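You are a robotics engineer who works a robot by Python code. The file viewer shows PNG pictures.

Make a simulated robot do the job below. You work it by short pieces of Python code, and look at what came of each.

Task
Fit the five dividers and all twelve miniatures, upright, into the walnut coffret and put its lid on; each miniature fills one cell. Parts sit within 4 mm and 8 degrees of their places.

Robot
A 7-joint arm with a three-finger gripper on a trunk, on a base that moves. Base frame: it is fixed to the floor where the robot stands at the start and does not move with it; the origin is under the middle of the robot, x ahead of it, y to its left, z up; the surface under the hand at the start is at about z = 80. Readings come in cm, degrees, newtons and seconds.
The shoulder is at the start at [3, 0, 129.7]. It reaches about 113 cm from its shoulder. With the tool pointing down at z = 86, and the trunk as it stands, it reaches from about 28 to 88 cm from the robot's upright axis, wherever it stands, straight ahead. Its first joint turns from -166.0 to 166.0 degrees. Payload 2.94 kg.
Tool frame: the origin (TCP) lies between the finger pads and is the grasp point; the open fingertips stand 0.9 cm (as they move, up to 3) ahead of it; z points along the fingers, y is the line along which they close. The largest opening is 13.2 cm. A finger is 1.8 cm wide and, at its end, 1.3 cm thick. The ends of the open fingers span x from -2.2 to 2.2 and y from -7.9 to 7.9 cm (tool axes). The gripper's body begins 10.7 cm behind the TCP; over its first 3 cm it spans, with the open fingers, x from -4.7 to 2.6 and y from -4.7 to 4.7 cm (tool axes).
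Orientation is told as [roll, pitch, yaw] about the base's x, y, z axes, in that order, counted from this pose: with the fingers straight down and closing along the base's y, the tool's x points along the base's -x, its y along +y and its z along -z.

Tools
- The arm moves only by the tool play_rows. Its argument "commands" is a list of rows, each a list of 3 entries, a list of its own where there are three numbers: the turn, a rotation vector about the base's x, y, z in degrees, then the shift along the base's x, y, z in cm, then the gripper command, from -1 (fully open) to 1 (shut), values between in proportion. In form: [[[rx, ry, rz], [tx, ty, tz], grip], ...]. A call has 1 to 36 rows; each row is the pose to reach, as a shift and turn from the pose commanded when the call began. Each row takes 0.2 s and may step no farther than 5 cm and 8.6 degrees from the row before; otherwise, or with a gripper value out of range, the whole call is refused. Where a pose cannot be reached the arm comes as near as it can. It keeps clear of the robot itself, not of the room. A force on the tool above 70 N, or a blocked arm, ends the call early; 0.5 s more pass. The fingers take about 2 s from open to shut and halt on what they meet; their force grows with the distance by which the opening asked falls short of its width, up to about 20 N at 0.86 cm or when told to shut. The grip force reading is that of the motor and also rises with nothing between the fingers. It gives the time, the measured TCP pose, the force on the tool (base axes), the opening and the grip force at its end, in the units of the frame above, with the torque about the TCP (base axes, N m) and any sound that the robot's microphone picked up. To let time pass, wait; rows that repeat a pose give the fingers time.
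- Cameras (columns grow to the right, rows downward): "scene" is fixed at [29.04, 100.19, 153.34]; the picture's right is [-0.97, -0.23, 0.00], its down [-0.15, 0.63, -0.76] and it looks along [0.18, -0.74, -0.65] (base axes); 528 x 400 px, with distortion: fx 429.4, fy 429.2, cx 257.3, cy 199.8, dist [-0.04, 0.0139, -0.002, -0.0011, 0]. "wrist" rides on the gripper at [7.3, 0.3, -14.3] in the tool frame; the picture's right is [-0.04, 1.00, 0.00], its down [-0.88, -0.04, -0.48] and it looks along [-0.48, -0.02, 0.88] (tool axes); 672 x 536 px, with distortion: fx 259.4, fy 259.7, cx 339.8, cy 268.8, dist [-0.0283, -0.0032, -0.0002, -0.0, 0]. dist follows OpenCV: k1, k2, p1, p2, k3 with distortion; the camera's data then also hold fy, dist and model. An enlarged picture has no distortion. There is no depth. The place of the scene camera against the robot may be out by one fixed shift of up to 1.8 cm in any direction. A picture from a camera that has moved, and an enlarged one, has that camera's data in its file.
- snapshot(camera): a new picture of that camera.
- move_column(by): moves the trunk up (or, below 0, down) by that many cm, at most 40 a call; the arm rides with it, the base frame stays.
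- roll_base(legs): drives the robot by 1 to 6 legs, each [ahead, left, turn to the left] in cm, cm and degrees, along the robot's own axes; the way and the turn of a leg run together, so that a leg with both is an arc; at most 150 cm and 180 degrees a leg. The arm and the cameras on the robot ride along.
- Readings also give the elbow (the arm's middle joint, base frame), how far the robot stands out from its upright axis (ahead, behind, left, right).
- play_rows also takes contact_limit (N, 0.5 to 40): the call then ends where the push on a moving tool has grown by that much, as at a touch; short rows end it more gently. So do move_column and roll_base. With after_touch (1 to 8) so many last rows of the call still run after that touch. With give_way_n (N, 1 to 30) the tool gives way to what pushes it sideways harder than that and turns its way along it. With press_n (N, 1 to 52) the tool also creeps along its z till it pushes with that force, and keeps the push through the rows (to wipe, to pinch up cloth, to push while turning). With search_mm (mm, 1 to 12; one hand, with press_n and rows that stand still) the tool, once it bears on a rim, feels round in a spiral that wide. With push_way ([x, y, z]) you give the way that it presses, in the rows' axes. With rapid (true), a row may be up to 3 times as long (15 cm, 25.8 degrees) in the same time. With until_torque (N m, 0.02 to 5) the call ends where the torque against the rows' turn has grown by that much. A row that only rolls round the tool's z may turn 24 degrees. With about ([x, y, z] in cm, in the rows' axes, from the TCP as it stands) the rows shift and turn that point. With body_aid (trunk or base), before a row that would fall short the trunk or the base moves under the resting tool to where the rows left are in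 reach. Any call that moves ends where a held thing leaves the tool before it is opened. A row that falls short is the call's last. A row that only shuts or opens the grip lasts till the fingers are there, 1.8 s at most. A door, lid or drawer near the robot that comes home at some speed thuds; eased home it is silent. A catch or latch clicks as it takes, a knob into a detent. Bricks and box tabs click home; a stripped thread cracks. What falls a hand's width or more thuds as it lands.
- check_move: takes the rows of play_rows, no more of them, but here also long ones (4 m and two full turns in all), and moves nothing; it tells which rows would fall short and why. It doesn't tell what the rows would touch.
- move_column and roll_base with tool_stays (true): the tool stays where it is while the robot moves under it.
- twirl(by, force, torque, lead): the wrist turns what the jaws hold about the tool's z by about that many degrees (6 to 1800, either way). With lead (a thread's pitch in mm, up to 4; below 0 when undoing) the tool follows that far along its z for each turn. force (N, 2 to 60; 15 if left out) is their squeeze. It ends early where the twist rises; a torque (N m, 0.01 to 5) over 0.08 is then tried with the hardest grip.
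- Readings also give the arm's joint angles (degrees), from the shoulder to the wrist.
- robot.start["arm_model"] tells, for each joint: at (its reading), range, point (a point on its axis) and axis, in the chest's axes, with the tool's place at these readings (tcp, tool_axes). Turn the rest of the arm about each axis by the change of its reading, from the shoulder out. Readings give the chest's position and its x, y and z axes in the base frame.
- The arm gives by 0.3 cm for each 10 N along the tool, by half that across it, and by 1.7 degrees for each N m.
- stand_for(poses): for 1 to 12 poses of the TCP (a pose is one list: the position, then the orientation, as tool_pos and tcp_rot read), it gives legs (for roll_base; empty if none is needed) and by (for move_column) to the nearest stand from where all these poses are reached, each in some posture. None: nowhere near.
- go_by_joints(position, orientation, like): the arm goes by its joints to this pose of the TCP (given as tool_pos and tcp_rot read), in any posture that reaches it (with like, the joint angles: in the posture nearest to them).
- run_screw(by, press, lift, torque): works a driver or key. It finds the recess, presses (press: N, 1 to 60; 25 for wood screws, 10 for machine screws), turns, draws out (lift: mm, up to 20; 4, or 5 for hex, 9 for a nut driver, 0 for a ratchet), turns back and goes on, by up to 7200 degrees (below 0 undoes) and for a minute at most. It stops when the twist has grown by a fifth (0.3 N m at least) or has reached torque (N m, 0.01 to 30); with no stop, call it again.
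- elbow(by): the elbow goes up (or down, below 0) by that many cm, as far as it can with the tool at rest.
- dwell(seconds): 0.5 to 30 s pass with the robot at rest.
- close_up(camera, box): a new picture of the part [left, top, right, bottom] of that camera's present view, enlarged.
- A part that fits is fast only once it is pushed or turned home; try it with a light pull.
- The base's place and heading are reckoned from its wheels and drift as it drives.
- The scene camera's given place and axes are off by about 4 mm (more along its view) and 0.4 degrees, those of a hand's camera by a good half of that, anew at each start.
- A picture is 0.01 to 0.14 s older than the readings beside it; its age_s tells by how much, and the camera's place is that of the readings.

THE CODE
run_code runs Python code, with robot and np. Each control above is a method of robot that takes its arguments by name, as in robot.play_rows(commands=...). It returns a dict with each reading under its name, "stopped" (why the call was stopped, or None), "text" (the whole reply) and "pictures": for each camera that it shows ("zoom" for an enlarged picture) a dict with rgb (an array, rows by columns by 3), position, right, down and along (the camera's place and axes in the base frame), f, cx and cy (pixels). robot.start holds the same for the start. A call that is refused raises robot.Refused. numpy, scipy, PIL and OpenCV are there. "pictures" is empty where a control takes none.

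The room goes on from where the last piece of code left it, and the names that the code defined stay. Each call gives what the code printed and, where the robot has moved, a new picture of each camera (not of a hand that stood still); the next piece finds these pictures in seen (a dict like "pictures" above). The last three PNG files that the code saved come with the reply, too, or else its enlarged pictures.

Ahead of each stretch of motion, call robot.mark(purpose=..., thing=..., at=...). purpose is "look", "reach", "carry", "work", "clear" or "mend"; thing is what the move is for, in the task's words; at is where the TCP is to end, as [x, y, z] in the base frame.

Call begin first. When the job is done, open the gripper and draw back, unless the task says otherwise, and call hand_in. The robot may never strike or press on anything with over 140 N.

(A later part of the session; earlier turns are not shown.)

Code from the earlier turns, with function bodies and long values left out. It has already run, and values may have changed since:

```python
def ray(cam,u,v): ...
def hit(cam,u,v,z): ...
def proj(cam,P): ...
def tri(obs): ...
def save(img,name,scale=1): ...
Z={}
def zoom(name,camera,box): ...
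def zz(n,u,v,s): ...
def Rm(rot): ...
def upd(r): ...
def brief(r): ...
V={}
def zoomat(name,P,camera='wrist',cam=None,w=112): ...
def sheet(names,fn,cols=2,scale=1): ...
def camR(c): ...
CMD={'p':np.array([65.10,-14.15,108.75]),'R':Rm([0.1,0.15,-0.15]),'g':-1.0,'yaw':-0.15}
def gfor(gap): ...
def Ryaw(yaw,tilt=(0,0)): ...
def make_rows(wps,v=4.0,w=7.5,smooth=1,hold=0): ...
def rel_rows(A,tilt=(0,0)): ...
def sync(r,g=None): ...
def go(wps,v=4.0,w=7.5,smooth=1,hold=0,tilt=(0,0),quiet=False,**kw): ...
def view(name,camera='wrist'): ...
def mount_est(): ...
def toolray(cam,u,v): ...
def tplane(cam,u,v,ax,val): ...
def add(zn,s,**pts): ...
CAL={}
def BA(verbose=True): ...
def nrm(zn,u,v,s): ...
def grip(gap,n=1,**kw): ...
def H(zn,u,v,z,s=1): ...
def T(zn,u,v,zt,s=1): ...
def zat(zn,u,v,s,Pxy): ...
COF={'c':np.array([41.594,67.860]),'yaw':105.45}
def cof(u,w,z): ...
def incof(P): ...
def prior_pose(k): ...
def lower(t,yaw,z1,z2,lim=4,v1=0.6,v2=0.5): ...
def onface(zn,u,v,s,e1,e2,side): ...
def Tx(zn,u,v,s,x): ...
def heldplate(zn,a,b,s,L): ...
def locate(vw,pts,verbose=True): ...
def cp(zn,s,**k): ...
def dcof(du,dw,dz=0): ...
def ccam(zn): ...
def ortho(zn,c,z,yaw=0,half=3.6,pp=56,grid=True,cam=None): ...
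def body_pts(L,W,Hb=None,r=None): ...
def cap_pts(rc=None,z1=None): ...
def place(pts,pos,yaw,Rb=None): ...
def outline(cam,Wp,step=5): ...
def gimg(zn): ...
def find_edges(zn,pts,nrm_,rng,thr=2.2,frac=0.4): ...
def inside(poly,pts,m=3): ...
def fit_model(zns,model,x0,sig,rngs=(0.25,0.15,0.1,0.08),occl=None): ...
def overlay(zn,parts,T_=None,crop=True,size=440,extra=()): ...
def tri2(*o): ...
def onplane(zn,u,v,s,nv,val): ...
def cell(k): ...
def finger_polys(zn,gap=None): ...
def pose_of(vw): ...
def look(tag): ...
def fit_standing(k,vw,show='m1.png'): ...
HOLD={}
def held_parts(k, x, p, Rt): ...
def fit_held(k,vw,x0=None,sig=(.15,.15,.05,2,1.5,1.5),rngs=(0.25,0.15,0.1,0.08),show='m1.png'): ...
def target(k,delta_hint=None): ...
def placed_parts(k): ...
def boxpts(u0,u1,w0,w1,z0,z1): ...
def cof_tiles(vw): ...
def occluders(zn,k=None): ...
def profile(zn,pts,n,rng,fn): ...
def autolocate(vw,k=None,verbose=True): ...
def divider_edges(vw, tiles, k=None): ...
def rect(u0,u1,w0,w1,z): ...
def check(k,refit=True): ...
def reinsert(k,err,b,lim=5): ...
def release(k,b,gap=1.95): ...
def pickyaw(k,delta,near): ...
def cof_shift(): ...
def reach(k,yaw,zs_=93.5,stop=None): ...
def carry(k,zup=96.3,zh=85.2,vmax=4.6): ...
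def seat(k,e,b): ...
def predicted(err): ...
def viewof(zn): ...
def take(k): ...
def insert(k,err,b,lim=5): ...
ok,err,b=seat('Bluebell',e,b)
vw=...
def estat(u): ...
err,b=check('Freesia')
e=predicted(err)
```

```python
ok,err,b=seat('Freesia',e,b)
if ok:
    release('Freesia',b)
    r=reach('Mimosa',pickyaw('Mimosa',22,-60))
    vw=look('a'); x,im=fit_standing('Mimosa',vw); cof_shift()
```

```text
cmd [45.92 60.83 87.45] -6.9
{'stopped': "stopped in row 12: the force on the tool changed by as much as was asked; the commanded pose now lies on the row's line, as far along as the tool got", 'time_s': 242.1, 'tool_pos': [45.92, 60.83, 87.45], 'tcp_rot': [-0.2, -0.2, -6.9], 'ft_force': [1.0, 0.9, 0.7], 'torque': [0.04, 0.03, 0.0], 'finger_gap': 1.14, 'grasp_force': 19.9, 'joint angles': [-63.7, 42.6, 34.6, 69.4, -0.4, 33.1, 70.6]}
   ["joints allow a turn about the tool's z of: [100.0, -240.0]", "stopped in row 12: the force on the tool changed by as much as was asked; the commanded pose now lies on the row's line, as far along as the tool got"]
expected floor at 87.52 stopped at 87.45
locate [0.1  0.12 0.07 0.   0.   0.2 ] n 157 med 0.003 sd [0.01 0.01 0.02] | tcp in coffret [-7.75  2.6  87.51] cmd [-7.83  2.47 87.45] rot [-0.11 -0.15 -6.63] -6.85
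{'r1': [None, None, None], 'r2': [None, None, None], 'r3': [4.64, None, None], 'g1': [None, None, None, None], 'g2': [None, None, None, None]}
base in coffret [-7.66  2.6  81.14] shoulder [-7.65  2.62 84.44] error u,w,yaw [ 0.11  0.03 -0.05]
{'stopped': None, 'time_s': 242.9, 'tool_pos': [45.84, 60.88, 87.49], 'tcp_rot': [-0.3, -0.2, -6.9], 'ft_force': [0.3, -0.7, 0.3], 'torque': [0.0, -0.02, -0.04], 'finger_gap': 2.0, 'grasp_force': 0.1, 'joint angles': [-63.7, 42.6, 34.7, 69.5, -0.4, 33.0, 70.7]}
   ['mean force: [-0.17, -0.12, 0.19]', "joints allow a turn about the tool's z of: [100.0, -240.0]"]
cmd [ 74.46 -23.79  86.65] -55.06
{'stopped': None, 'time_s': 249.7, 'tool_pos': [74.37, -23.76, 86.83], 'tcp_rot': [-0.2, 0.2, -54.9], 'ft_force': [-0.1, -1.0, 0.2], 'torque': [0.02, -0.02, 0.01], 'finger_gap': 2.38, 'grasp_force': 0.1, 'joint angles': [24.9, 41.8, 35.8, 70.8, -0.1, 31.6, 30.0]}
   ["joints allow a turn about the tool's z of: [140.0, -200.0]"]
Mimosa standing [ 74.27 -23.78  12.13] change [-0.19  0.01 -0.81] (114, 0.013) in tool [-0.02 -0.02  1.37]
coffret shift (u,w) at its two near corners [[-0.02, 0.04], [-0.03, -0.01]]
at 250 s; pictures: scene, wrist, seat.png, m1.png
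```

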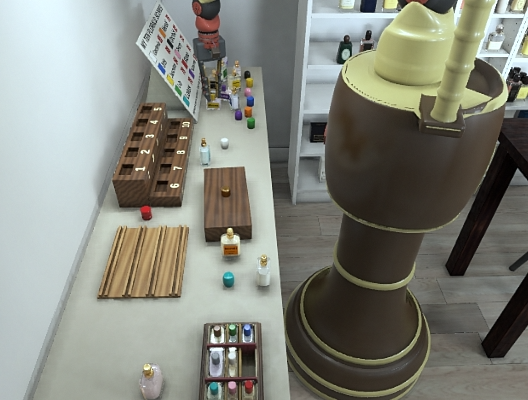

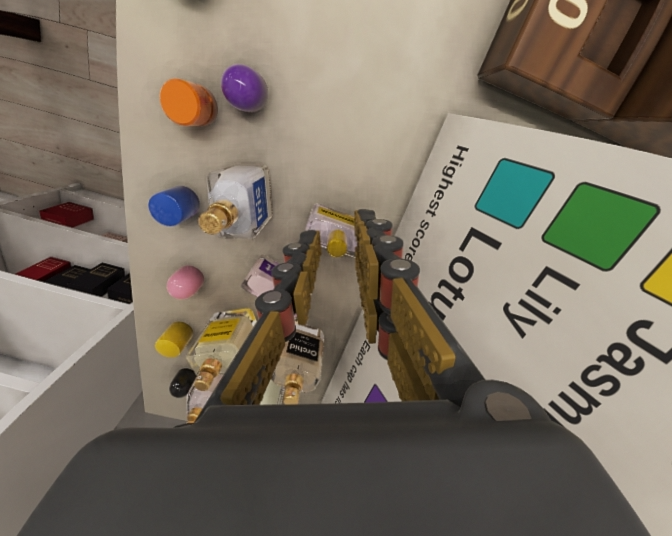

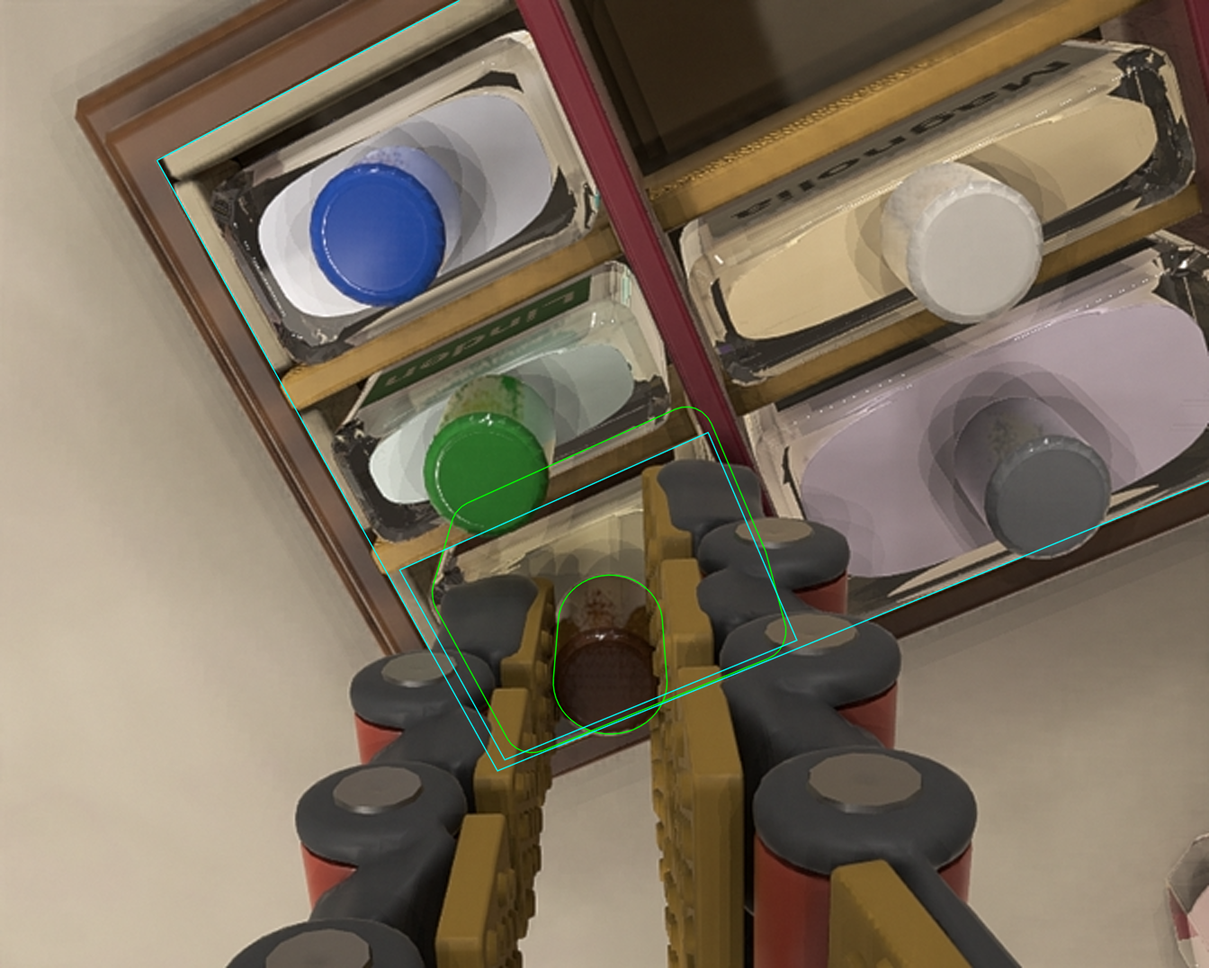

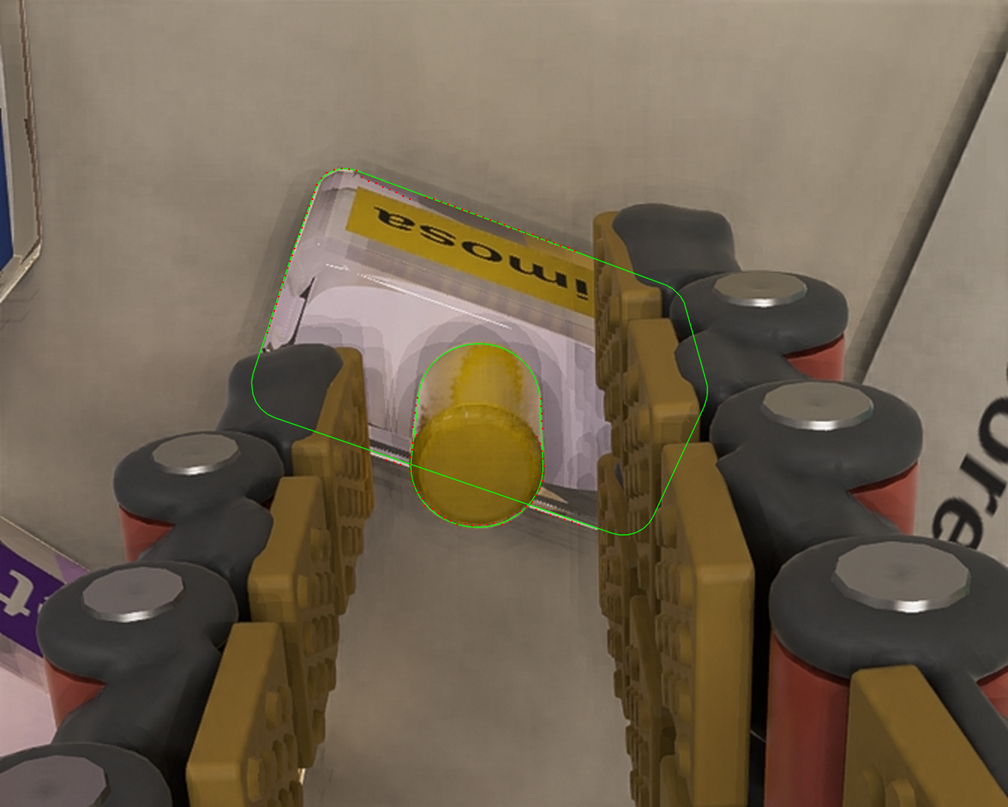

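```python
def estat(u): return np.array([0.07+0.011*u,0.06-0.004*u])
take('Mimosa')
r=carry('Mimosa')
err,b=check('Mimosa'); e=predicted(err)
```

```text
{'stopped': None, 'time_s': 250.9, 'tool_pos': [74.33, -23.77, 86.83], 'tcp_rot': [-0.2, 0.3, -54.9], 'ft_force': [-0.1, -0.2, 0.8], 'torque': [0.03, 0.02, -0.01], 'finger_gap': 1.16, 'grasp_force': 20.1, 'joint angles': [25.0, 41.8, 35.8, 70.8, 0.0, 31.7, 29.9]}
   ['mean force: [-0.18, 0.11, 0.17]', "joints allow a turn about the tool's z of: [140.0, -200.0]"]
Mimosa held [ 0.02  0.11  1.3  68.75  0.1  -0.61] (71, 0.002) bottom centre in tool [-0.03  0.11  6.52]
cmd [36.84 73.89 91.72] 36.45
{'stopped': None, 'time_s': 258.5, 'tool_pos': [36.95, 73.9, 91.73], 'tcp_rot': [-0.1, 0.1, 36.3], 'ft_force': [0.2, 0.6, -0.3], 'torque': [0.02, 0.0, -0.07], 'finger_gap': 1.16, 'grasp_force': 19.8, 'joint angles': [-74.5, 50.9, 26.0, 56.9, -0.1, 45.9, 38.0]}
   ['mean force: [-0.31, -0.21, -0.88]', "joints allow a turn about the tool's z of: [130.0, -210.0]"]
locate [-0.   -0.   -0.   -0.   -0.    0.19] n 59 med 0.003 sd [0.08 0.29 0.08] | tcp in coffret [ 7.09 -2.81 91.76] cmd [ 7.11 -2.87 91.72] rot [-0.09  0.01 36.54] 36.45
{'r1': [None, None, None], 'r2': [0.78, None, None], 'r3': [None, None, None], 'g1': [None, None, None, None], 'g2': [None, None, None, None]}
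Mimosa held [ 0.03  0.11  1.3  68.87 -0.04 -0.64] (71, 0.001) bottom centre in tool [-0.03  0.11  6.52]
base in coffret [ 7.2  -2.82 85.24] shoulder [ 7.19 -2.85 88.54] error u,w,yaw [-0.17  0.03 -0.04]
seen offset [-0.02  0.06] predicted error [-0.02  0.02 -0.04]
at 258 s; pictures: scene, wrist, m0.png, m1.png
```

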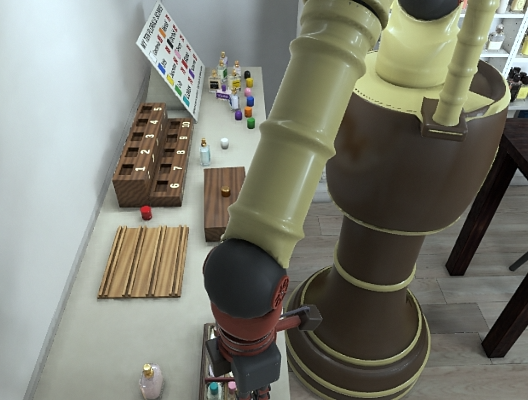

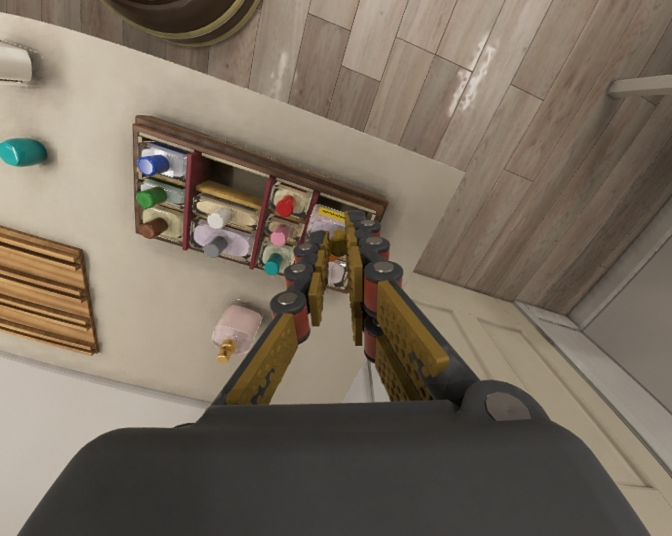

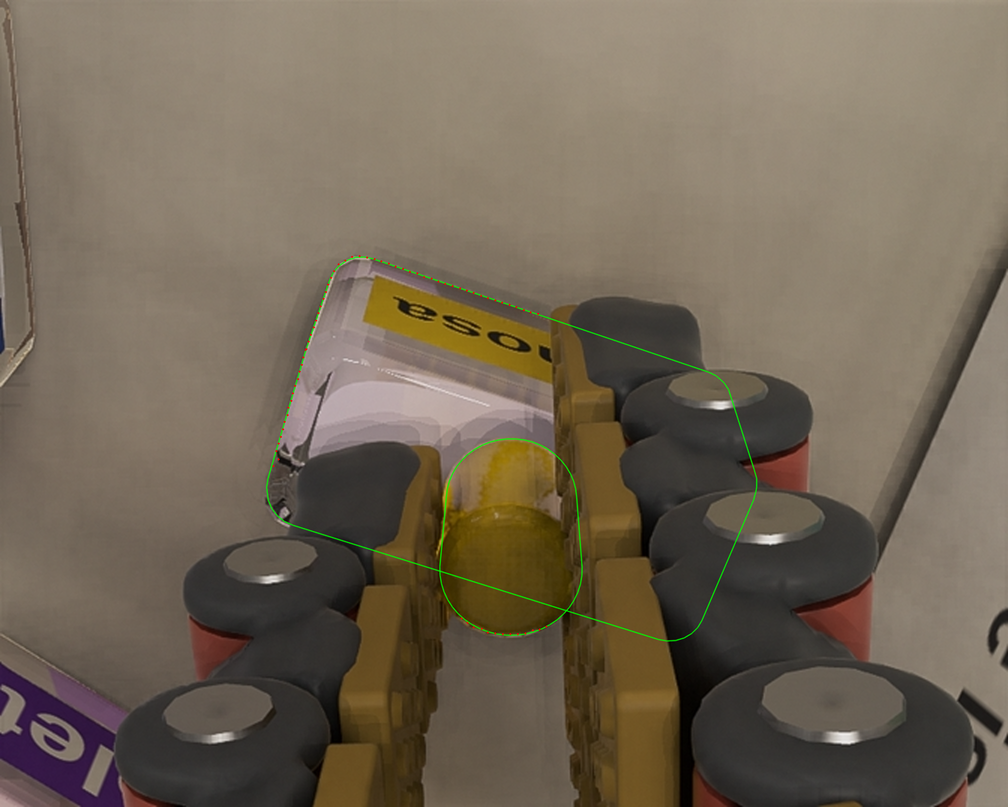

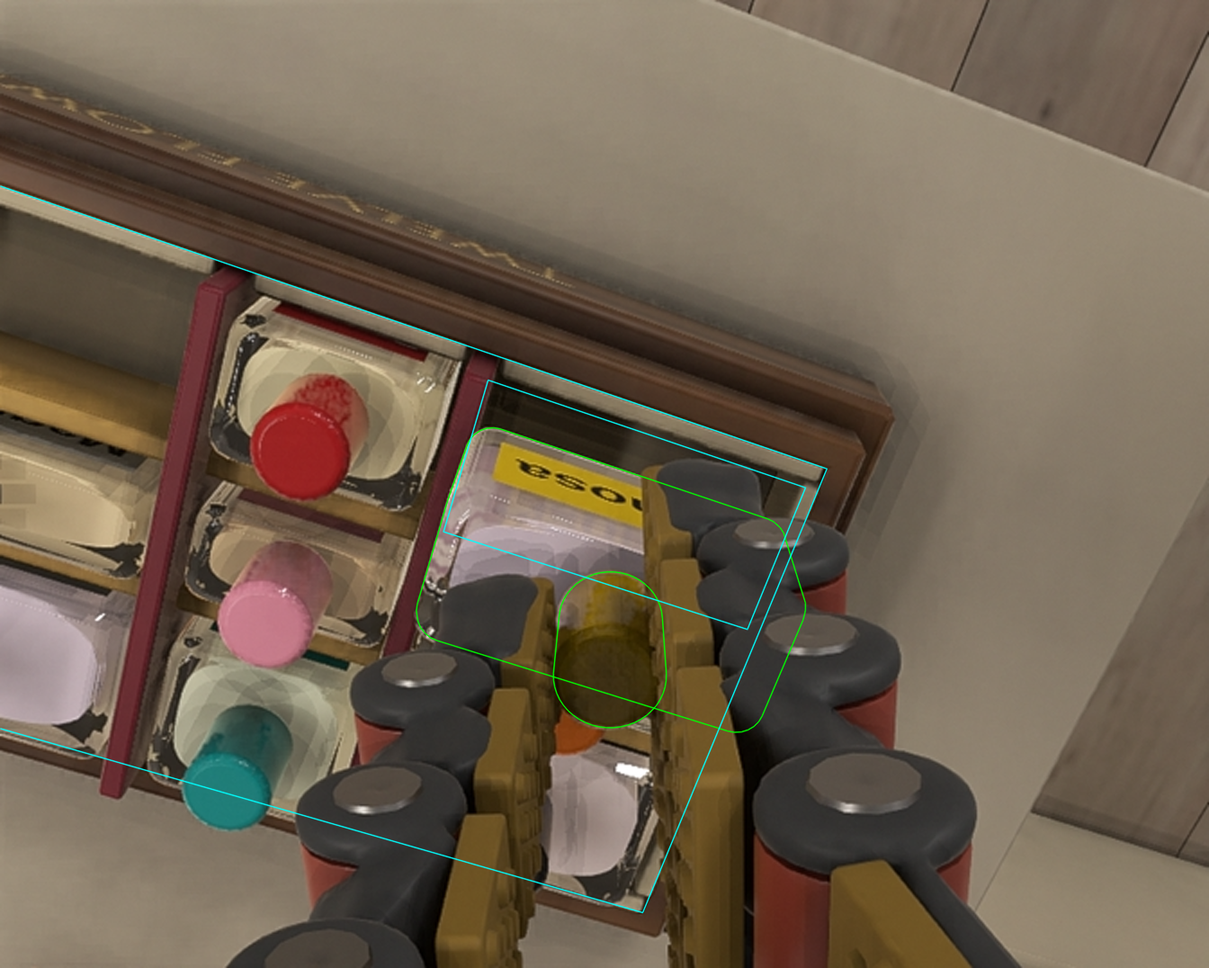

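```python
vwc=[v for v in V if v.startswith('c')][-1]
def recheck(k,pts):
    vwc=[v for v in V if v.startswith('c')][-1]; p,Rt=locate(vwc,cp(vwc+'_w',1.8,**pts))
    body,cap,f=held_parts(k,HOLD[k],p,Rt); c=cell(k); q=f(np.array([[0,0,0],[1,0,0]])); b=incof(q[0]); yw=(np.degrees(np.arctan2(*(q[1]-q[0])[1::-1]))-COF['yaw']+90)%180-90
    err=np.array([b[0]-(c[0]+c[1])/2,b[1]-(c[2]+c[3])/2,yw]); print('error',err); return err,b
err2,b=recheck('Mimosa',dict(inC=(828,467),sgR2a=(215,260),sgR2b=(257,275),sgR3a=(468,346),sgR3b=(507,360),lipC=(866,443),lipD=(660,936)))
e=predicted(err2); e[2]=err[2]
```

```text
locate [ 0.01 -0.06  0.08  0.    0.   -0.03] res [0.02, 0.01, 0.01, 0.01, -0.02, -0.02, -0.01, -0.01, -0.02, -0.03, -0.01, 0.11, 0.02, 0.0] 
 p [36.91 73.83 91.85] cof [ 7.03 -2.82 91.85] rot [-0.08  0.01 36.33] cmd [36.84 73.89 91.72]
error [-0.23  0.02 -0.26]
seen offset [-0.08  0.05] predicted error [-0.03  0.02 -0.26]
at 258 s; pictures: none, as the robot has not moved
```

```python
e[0]=-0.105
ok,err,b=seat('Mimosa',e,b)
if ok:
    release('Mimosa',b)
    r=reach('Violet',pickyaw('Violet',22,-70))
    vw=look('a'); x,im=fit_standing('Violet',vw); cof_shift()
```

```text
cmd [36.82 74.01 87.73] 36.3
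{'stopped': "stopped in row 14: the force on the tool changed by as much as was asked; the commanded pose now lies on the row's line, as far along as the tool got", 'time_s': 261.7, 'tool_pos': [36.82, 74.01, 87.73], 'tcp_rot': [-0.1, 0.1, 36.3], 'ft_force': [-0.5, -0.2, 0.2], 'torque': [0.02, -0.01, 0.0], 'finger_gap': 1.16, 'grasp_force': 20.1, 'joint angles': [-74.6, 55.1, 26.0, 54.4, -0.1, 44.1, 38.2]}
   ["joints allow a turn about the tool's z of: [130.0, -210.0]", "stopped in row 14: the force on the tool changed by as much as was asked; the commanded pose now lies on the row's line, as far along as the tool got"]
expected floor at 87.59 stopped at 87.73
locate [-0.06  0.12  0.   -0.   -0.    0.18] n 29 med 0.006 sd [0.03 0.05 0.08] | tcp in coffret [ 7.36 -2.86 87.81] cmd [ 7.21 -2.89 87.73] rot [-0.06  0.08 36.57] 36.49
{'r1': [None, None, None], 'r2': [0.79, None, None], 'r3': [None, None, None], 'g1': [None, None, None, None], 'g2': [None, None, None, None]}
base in coffret [ 7.46 -2.88 81.29] shoulder [ 7.45 -2.91 84.59] error u,w,yaw [ 0.09 -0.04 -0.02]
{'stopped': None, 'time_s': 262.7, 'tool_pos': [36.77, 73.84, 87.7], 'tcp_rot': [-0.1, 0.2, 36.3], 'ft_force': [-0.4, 0.5, 0.2], 'torque': [0.02, 0.01, 0.01], 'finger_gap': 2.01, 'grasp_force': 0.1, 'joint angles': [-74.6, 54.9, 26.1, 54.6, -0.1, 44.0, 38.2]}
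   ['mean force: [0.31, 0.13, 0.16]', "joints allow a turn about the tool's z of: [130.0, -210.0]"]
cmd [ 72.87 -30.94  86.65] -72.55
{'stopped': None, 'time_s': 270.3, 'tool_pos': [72.73, -30.96, 86.66], 'tcp_rot': [0.0, 0.1, -72.4], 'ft_force': [0.1, 0.1, 0.0], 'torque': [-0.01, 0.0, 0.01], 'finger_gap': 2.32, 'grasp_force': 0.1, 'joint angles': [31.4, 44.2, 34.3, 67.8, 0.3, 33.4, 40.7]}
   ["joints allow a turn about the tool's z of: [130.0, -210.0]"]
Violet standing [ 72.74 -30.9   -4.12] change [-0.13  0.04  0.43] (120, 0.006) in tool [0.06 0.07 1.3 ]
coffret shift (u,w) at its two near corners [[-0.02, 0.04], [-0.03, -0.01]]
at 270 s; pictures: scene, wrist, seat.png, m1.png
```

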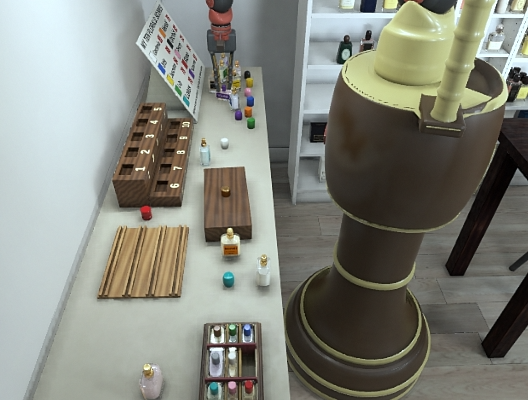

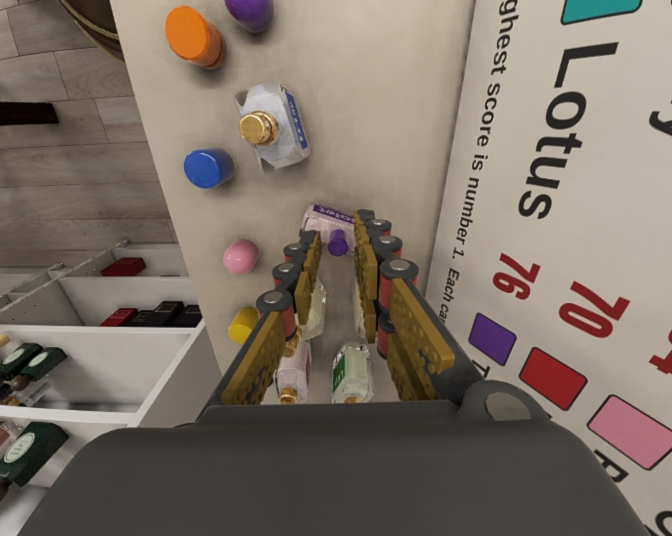

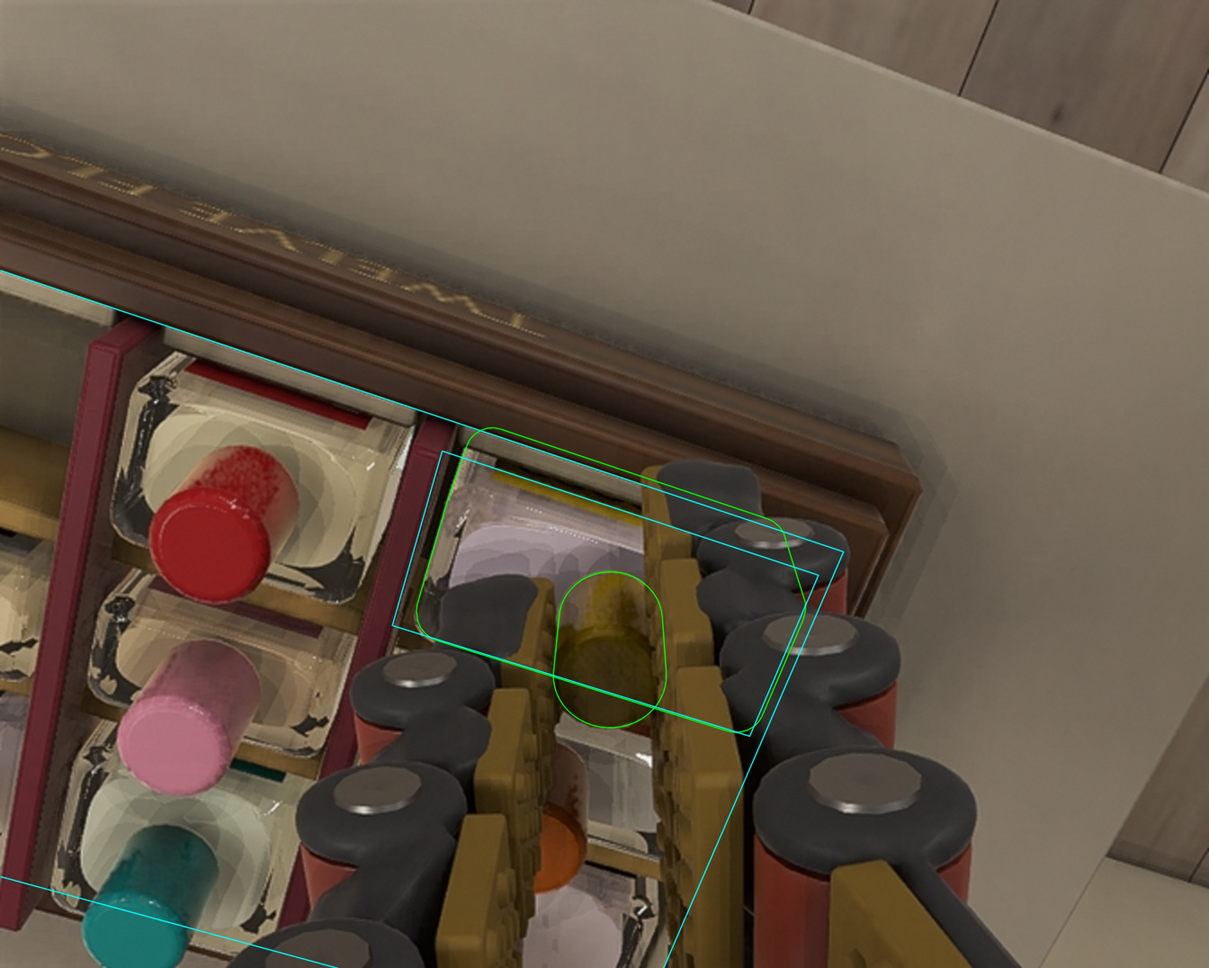

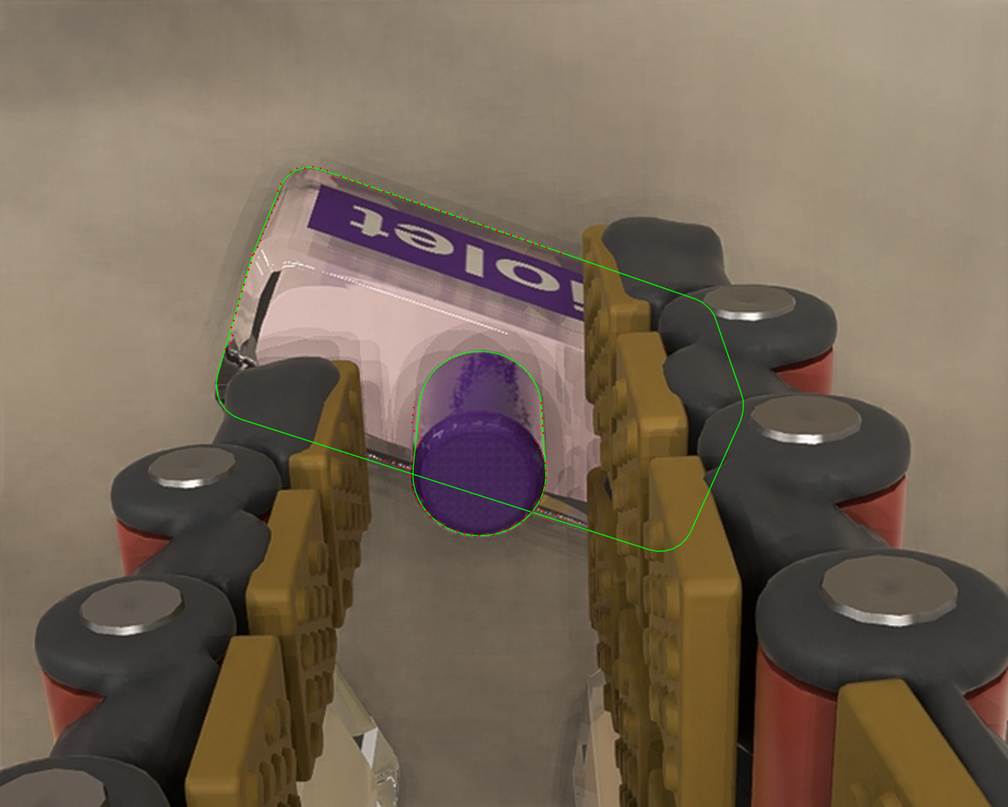

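```python
take('Violet')
r=carry('Violet')
err,b=check('Violet'); e=predicted(err)
```

```text
{'stopped': None, 'time_s': 271.5, 'tool_pos': [72.86, -31.09, 86.74], 'tcp_rot': [0.0, 0.2, -72.5], 'ft_force': [0.2, -0.5, -0.5], 'torque': [0.03, 0.02, 0.0], 'finger_gap': 1.16, 'grasp_force': 19.7, 'joint angles': [31.4, 44.3, 34.2, 67.7, 0.3, 33.6, 40.7]}
   ['mean force: [-0.12, 0.27, 0.11]', "joints allow a turn about the tool's z of: [130.0, -210.0]"]
Violet held [ 0.07  0.1   1.3  70.73 -0.29 -0.32] (77, 0.008) bottom centre in tool [0.04 0.12 6.52]
cmd [39.43 64.67 91.72] 34.47
{'stopped': None, 'time_s': 279.1, 'tool_pos': [39.48, 64.62, 91.7], 'tcp_rot': [-0.2, 0.2, 34.4], 'ft_force': [0.0, 0.1, -0.3], 'torque': [-0.01, -0.01, -0.01], 'finger_gap': 1.16, 'grasp_force': 19.9, 'joint angles': [-70.2, 39.4, 33.4, 70.3, -0.2, 36.8, 35.9]}
   ['mean force: [-0.15, -0.03, -0.53]', "joints allow a turn about the tool's z of: [130.0, -200.0]"]
locate [-0.01  0.01 -0.    0.    0.    0.2 ] n 77 med 0.003 sd [0.03 0.02 0.08] | tcp in coffret [-2.5  -2.85 91.78] cmd [-2.47 -2.83 91.72] rot [-0.15  0.22 34.55] 34.47
{'r1': [None, None, None], 'r2': [None, None, None], 'r3': [None, None, None], 'g1': [None, None, None, None], 'g2': [None, None, None, None]}
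Violet held [ 0.06  0.09  1.3  70.64 -0.17  0.06] (80, 0.004) bottom centre in tool [0.06 0.1  6.52]
base in coffret [-2.45 -2.97 85.26] shoulder [-2.44 -2.95 88.56] error u,w,yaw [-0.12 -0.12 -0.27]
seen offset [-0.03 -0.02] predicted error [-0.05 -0.03 -0.27]
at 279 s; pictures: scene, wrist, m0.png, m1.png
```

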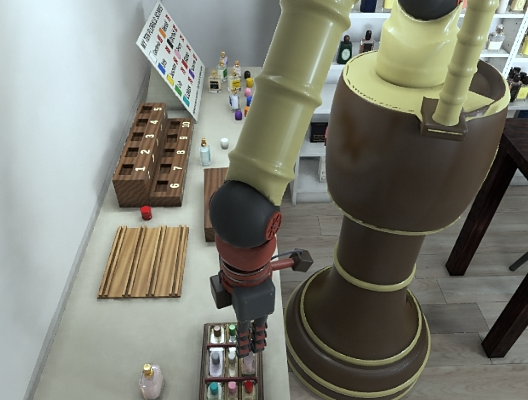

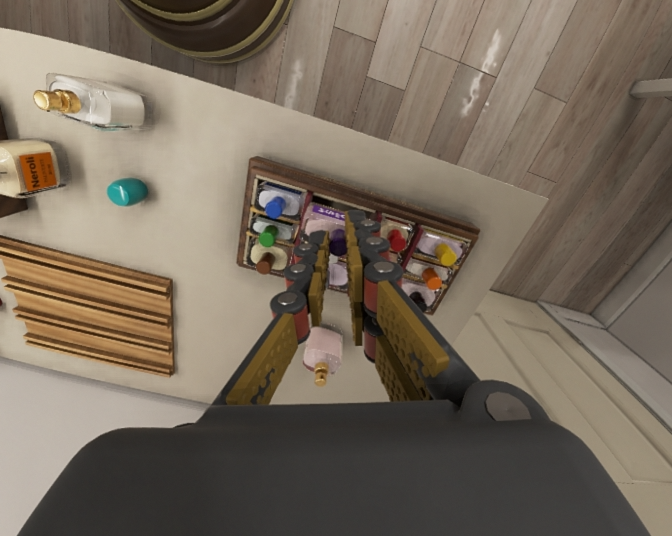

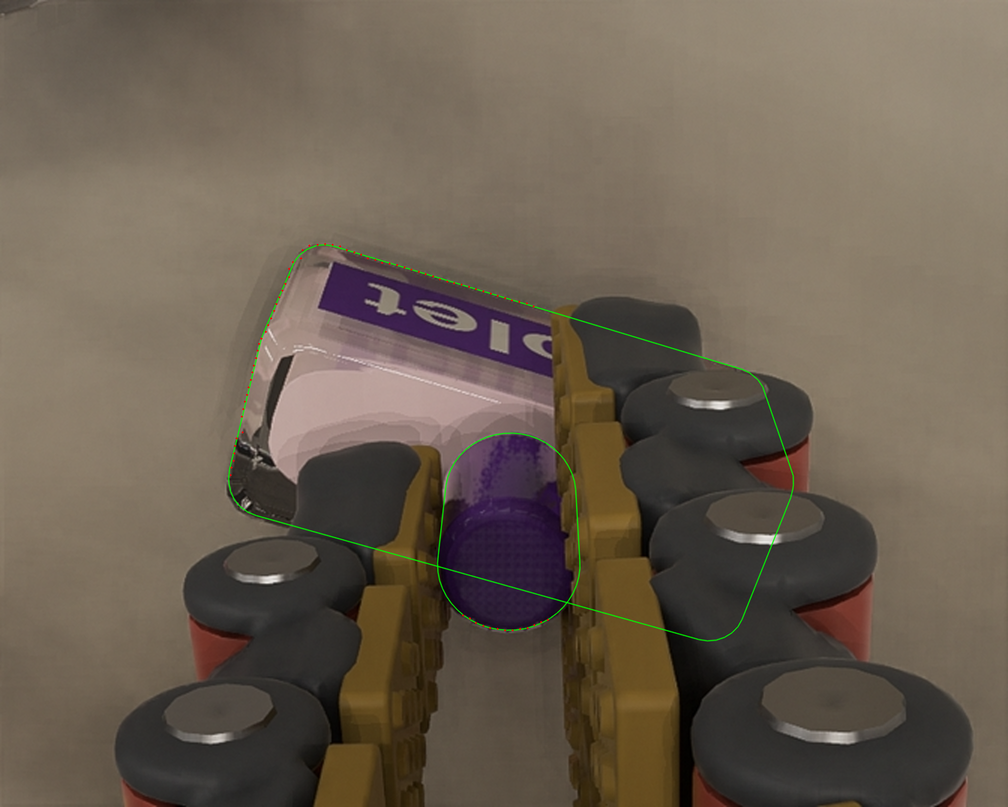

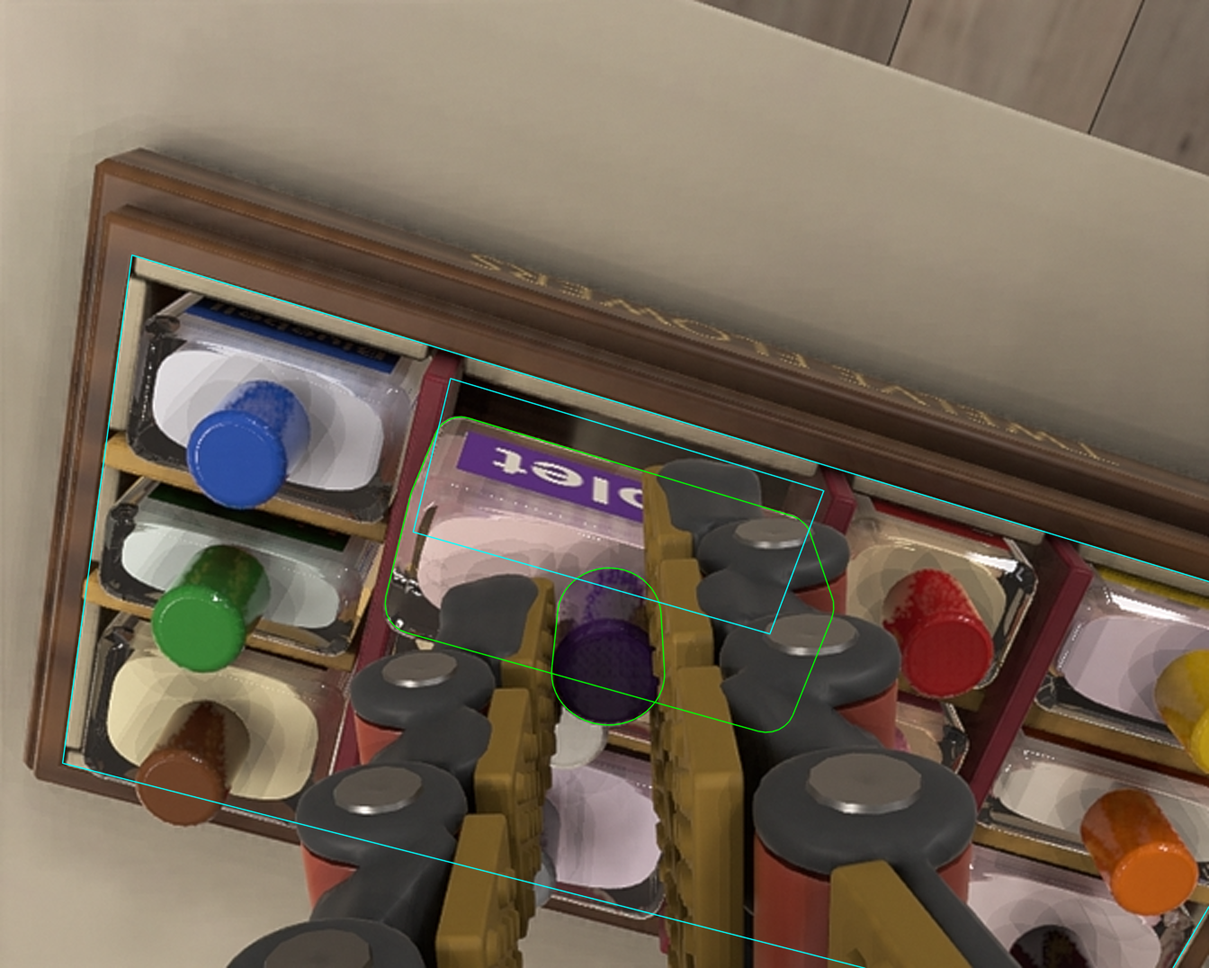

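```python
e[:2]=[-0.06,-0.055]
ok,err,b=seat('Violet',e,b); print(ok)
vwc=[v for v in V if v.startswith('c')][-1]
zoomat('s_lidnow',(228,205),camera='scene',w=110)
P=CAL['P']; print(P['lidA'],P['lidB'],P['lidD'],P['knob'])
save(Z['lid_end']['rgb'],'m2.png',1.5); save(Z['s_lidnow']['rgb'],'m3.png',2)
```

```text
cmd [39.48 64.86 87.67] 34.8
{'stopped': "stopped in row 12: the force on the tool changed by as much as was asked; the commanded pose now lies on the row's line, as far along as the tool got", 'time_s': 282.2, 'tool_pos': [39.48, 64.86, 87.67], 'tcp_rot': [0.2, 0.1, 34.8], 'ft_force': [-0.8, 0.1, 1.1], 'torque': [0.0, -0.03, -0.02], 'finger_gap': 1.16, 'grasp_force': 20.0, 'joint angles': [-70.1, 43.4, 34.0, 68.0, 0.4, 34.2, 34.8]}
   ["joints allow a turn about the tool's z of: [130.0, -200.0]", "stopped in row 12: the force on the tool changed by as much as was asked; the commanded pose now lies on the row's line, as far along as the tool got"]
expected floor at 87.67 stopped at 87.67
locate [ 0.03 -0.02  0.   -0.    0.    0.19] n 44 med 0.001 sd [0.03 0.02 0.08] | tcp in coffret [-2.39 -2.74 87.75] cmd [-2.41 -2.78 87.67] rot [ 0.17  0.18 35.01] 34.73
{'r1': [None, None, None], 'r2': [None, None, None], 'r3': [None, None, None], 'g1': [None, None, None, None], 'g2': [None, None, None, None]}
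base in coffret [-2.3  -2.86 81.23] shoulder [-2.31 -2.84 84.53] error u,w,yaw [ 0.03 -0.01  0.2 ]
True
[63.94 15.48 84.87] [54.03 12.08 84.88] [46.81 32.99 84.93] [55.37 24.17 86.93]
at 282 s; pictures: scene, wrist, seat.png, m2.png, m3.png
```

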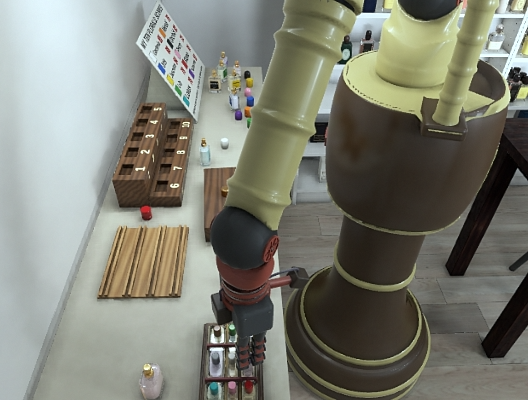

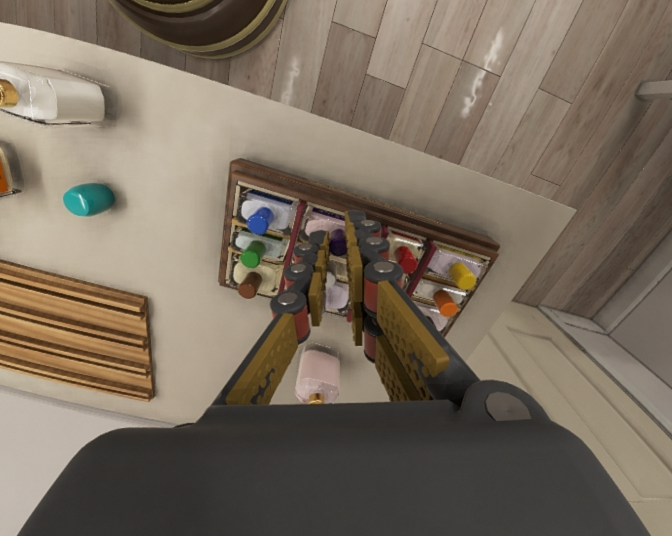

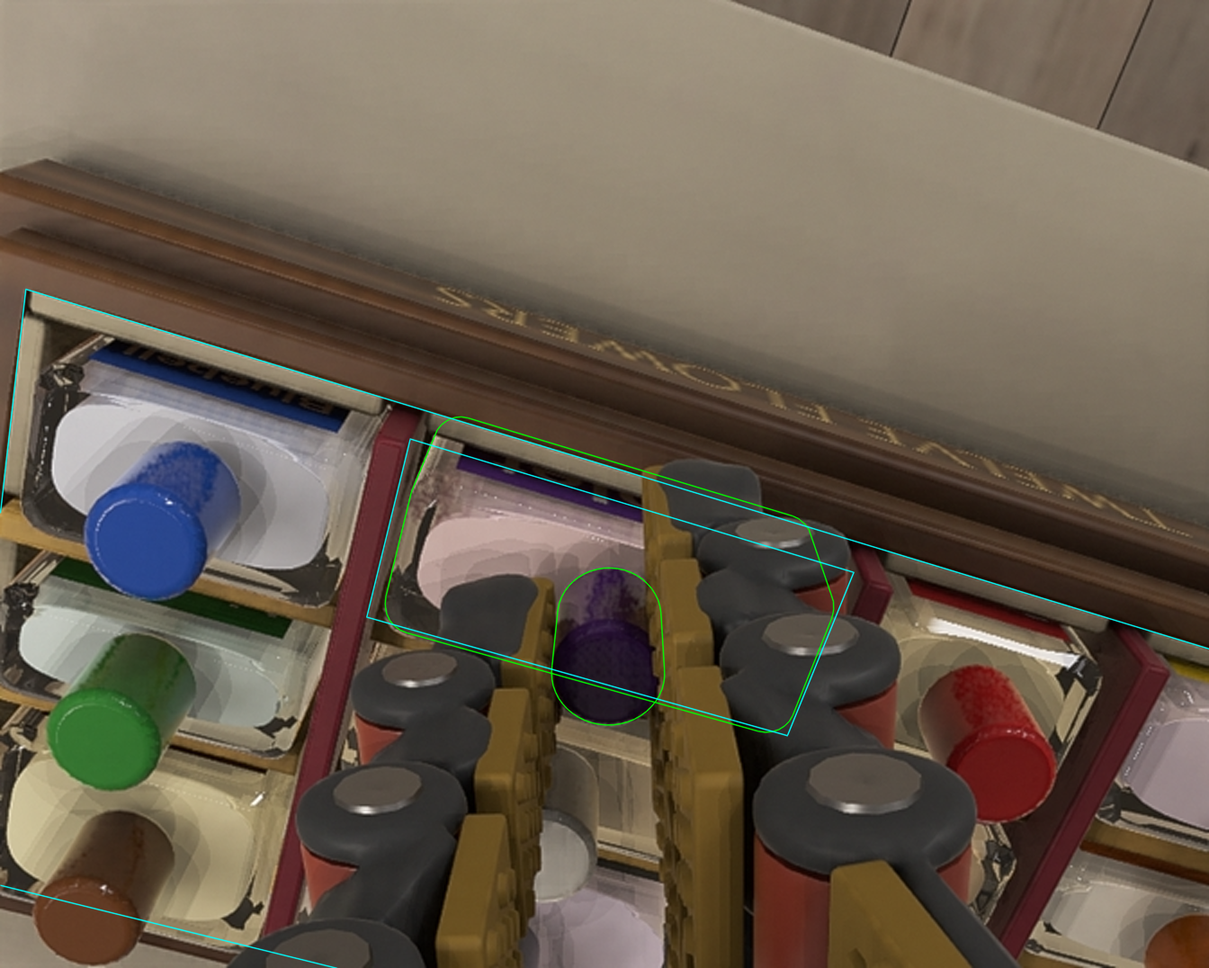

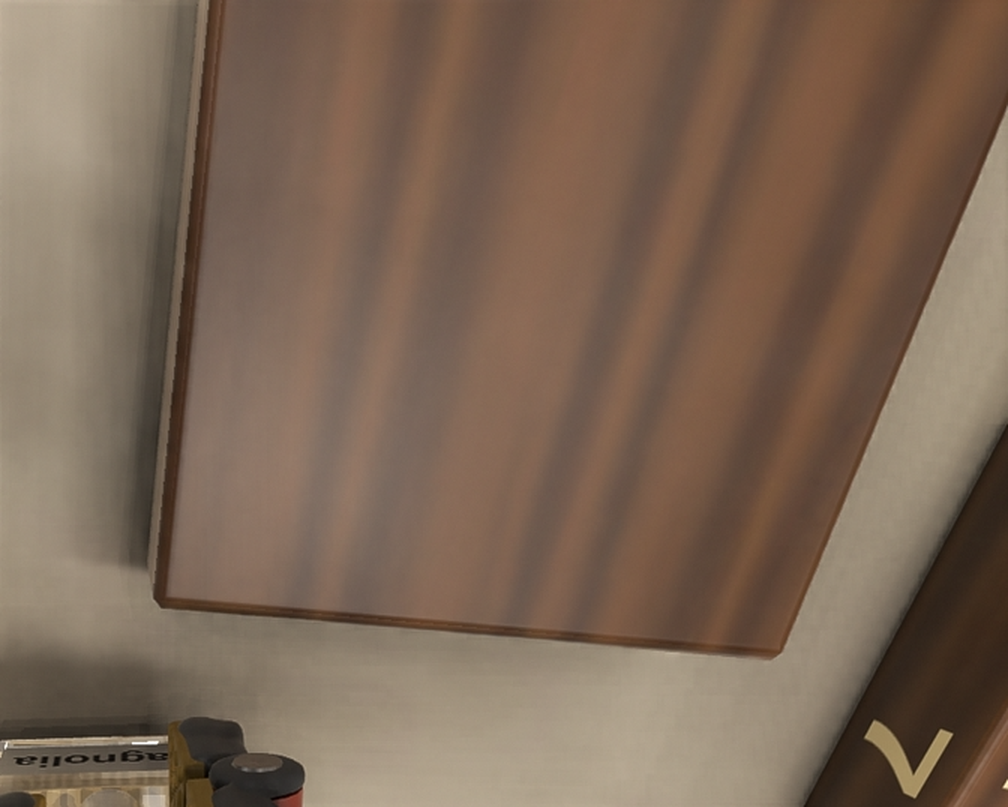

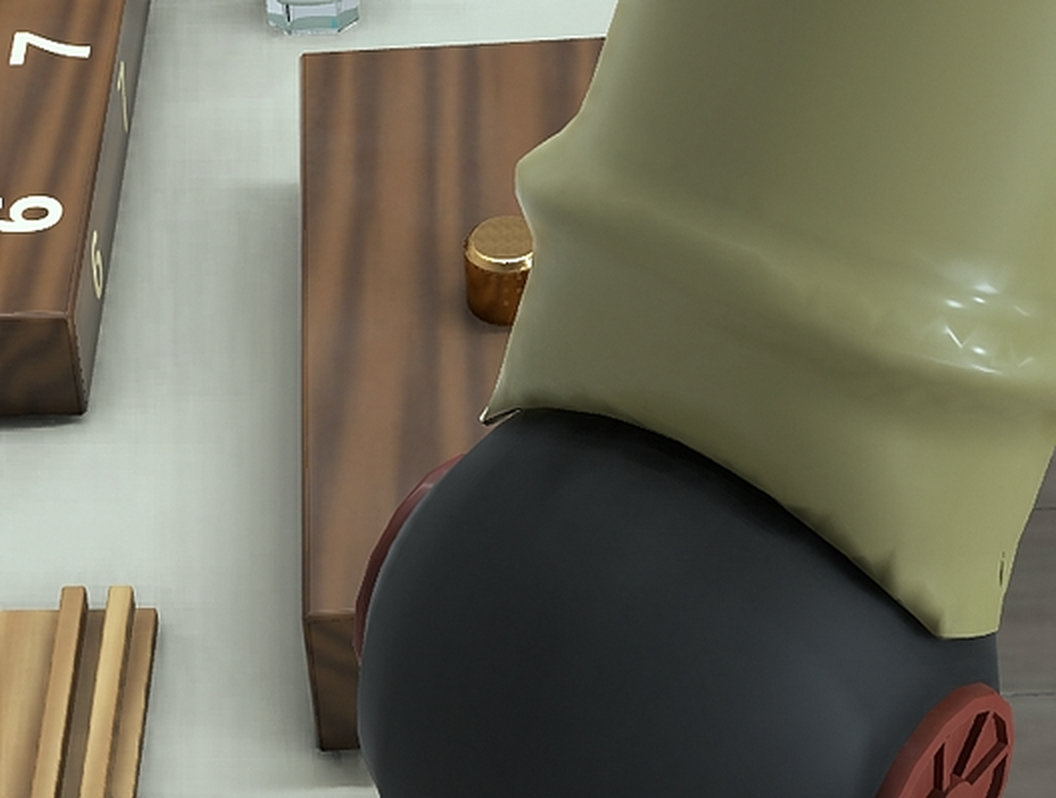

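```python
release('Violet',b)
m=np.array([55.37,24.21]); yaw=19.05; p=CMD['p'].copy(); d=m-p[:2]; d/=np.linalg.norm(d)
robot.mark(purpose='reach',thing="lid's knob",at=[m[0],m[1],87.9])
r=go([([p[0],p[1],p[2]+2.4],None,None,1.6),([*(p[:2]+2.5*d),93.5],CMD['yaw']-2,2.4,3),([*(m-2*d),93.5],yaw+1,3.4,4.6),([*m,91.5],yaw,3.4,2),([*m,88.9],yaw,3.4,1.4),([*m,87.9],yaw,3.4,0.8)],hold=1)
vw=look('a'); VL=vw
for n,c_ in dict(L=(215,225),M=(340,225),R=(460,225)).items(): zoomat(f'{vw}_{n}',c_,cam=V[vw],w=200)
cof_shift(); zoomat('s_box',(230,360),camera='scene',w=105)
sheet([f'{vw}_L',f'{vw}_R',f'{vw}_M'],'m1.png'); save(Z['s_box']['rgb'],'m2.png',2)
```

```text
{'stopped': None, 'time_s': 283.2, 'tool_pos': [39.41, 64.67, 87.8], 'tcp_rot': [0.2, 0.2, 34.8], 'ft_force': [-0.3, 0.2, -0.4], 'torque': [0.03, -0.02, 0.01], 'finger_gap': 1.99, 'grasp_force': 0.0, 'joint angles': [-70.1, 43.3, 34.0, 68.1, 0.4, 34.2, 34.8]}
   ['mean force: [-0.01, 0.23, 0.18]', "joints allow a turn about the tool's z of: [130.0, -200.0]"]
cmd [55.37 24.21 87.9 ] 19.05
{'stopped': None, 'time_s': 287.0, 'tool_pos': [55.43, 24.15, 87.96], 'tcp_rot': [-0.1, 0.2, 19.0], 'ft_force': [-0.4, 0.3, -0.6], 'torque': [0.01, 0.02, 0.01], 'finger_gap': 3.4, 'grasp_force': 0.0, 'joint angles': [-29.0, 20.5, 49.4, 97.4, -0.3, 12.7, 10.1]}
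   ["joints allow a turn about the tool's z of: [160.0, -180.0]"]
coffret shift (u,w) at its two near corners [[-0.02, 0.04], [-0.03, -0.01]]
at 287 s; pictures: scene, wrist, m1.png, m2.png
```

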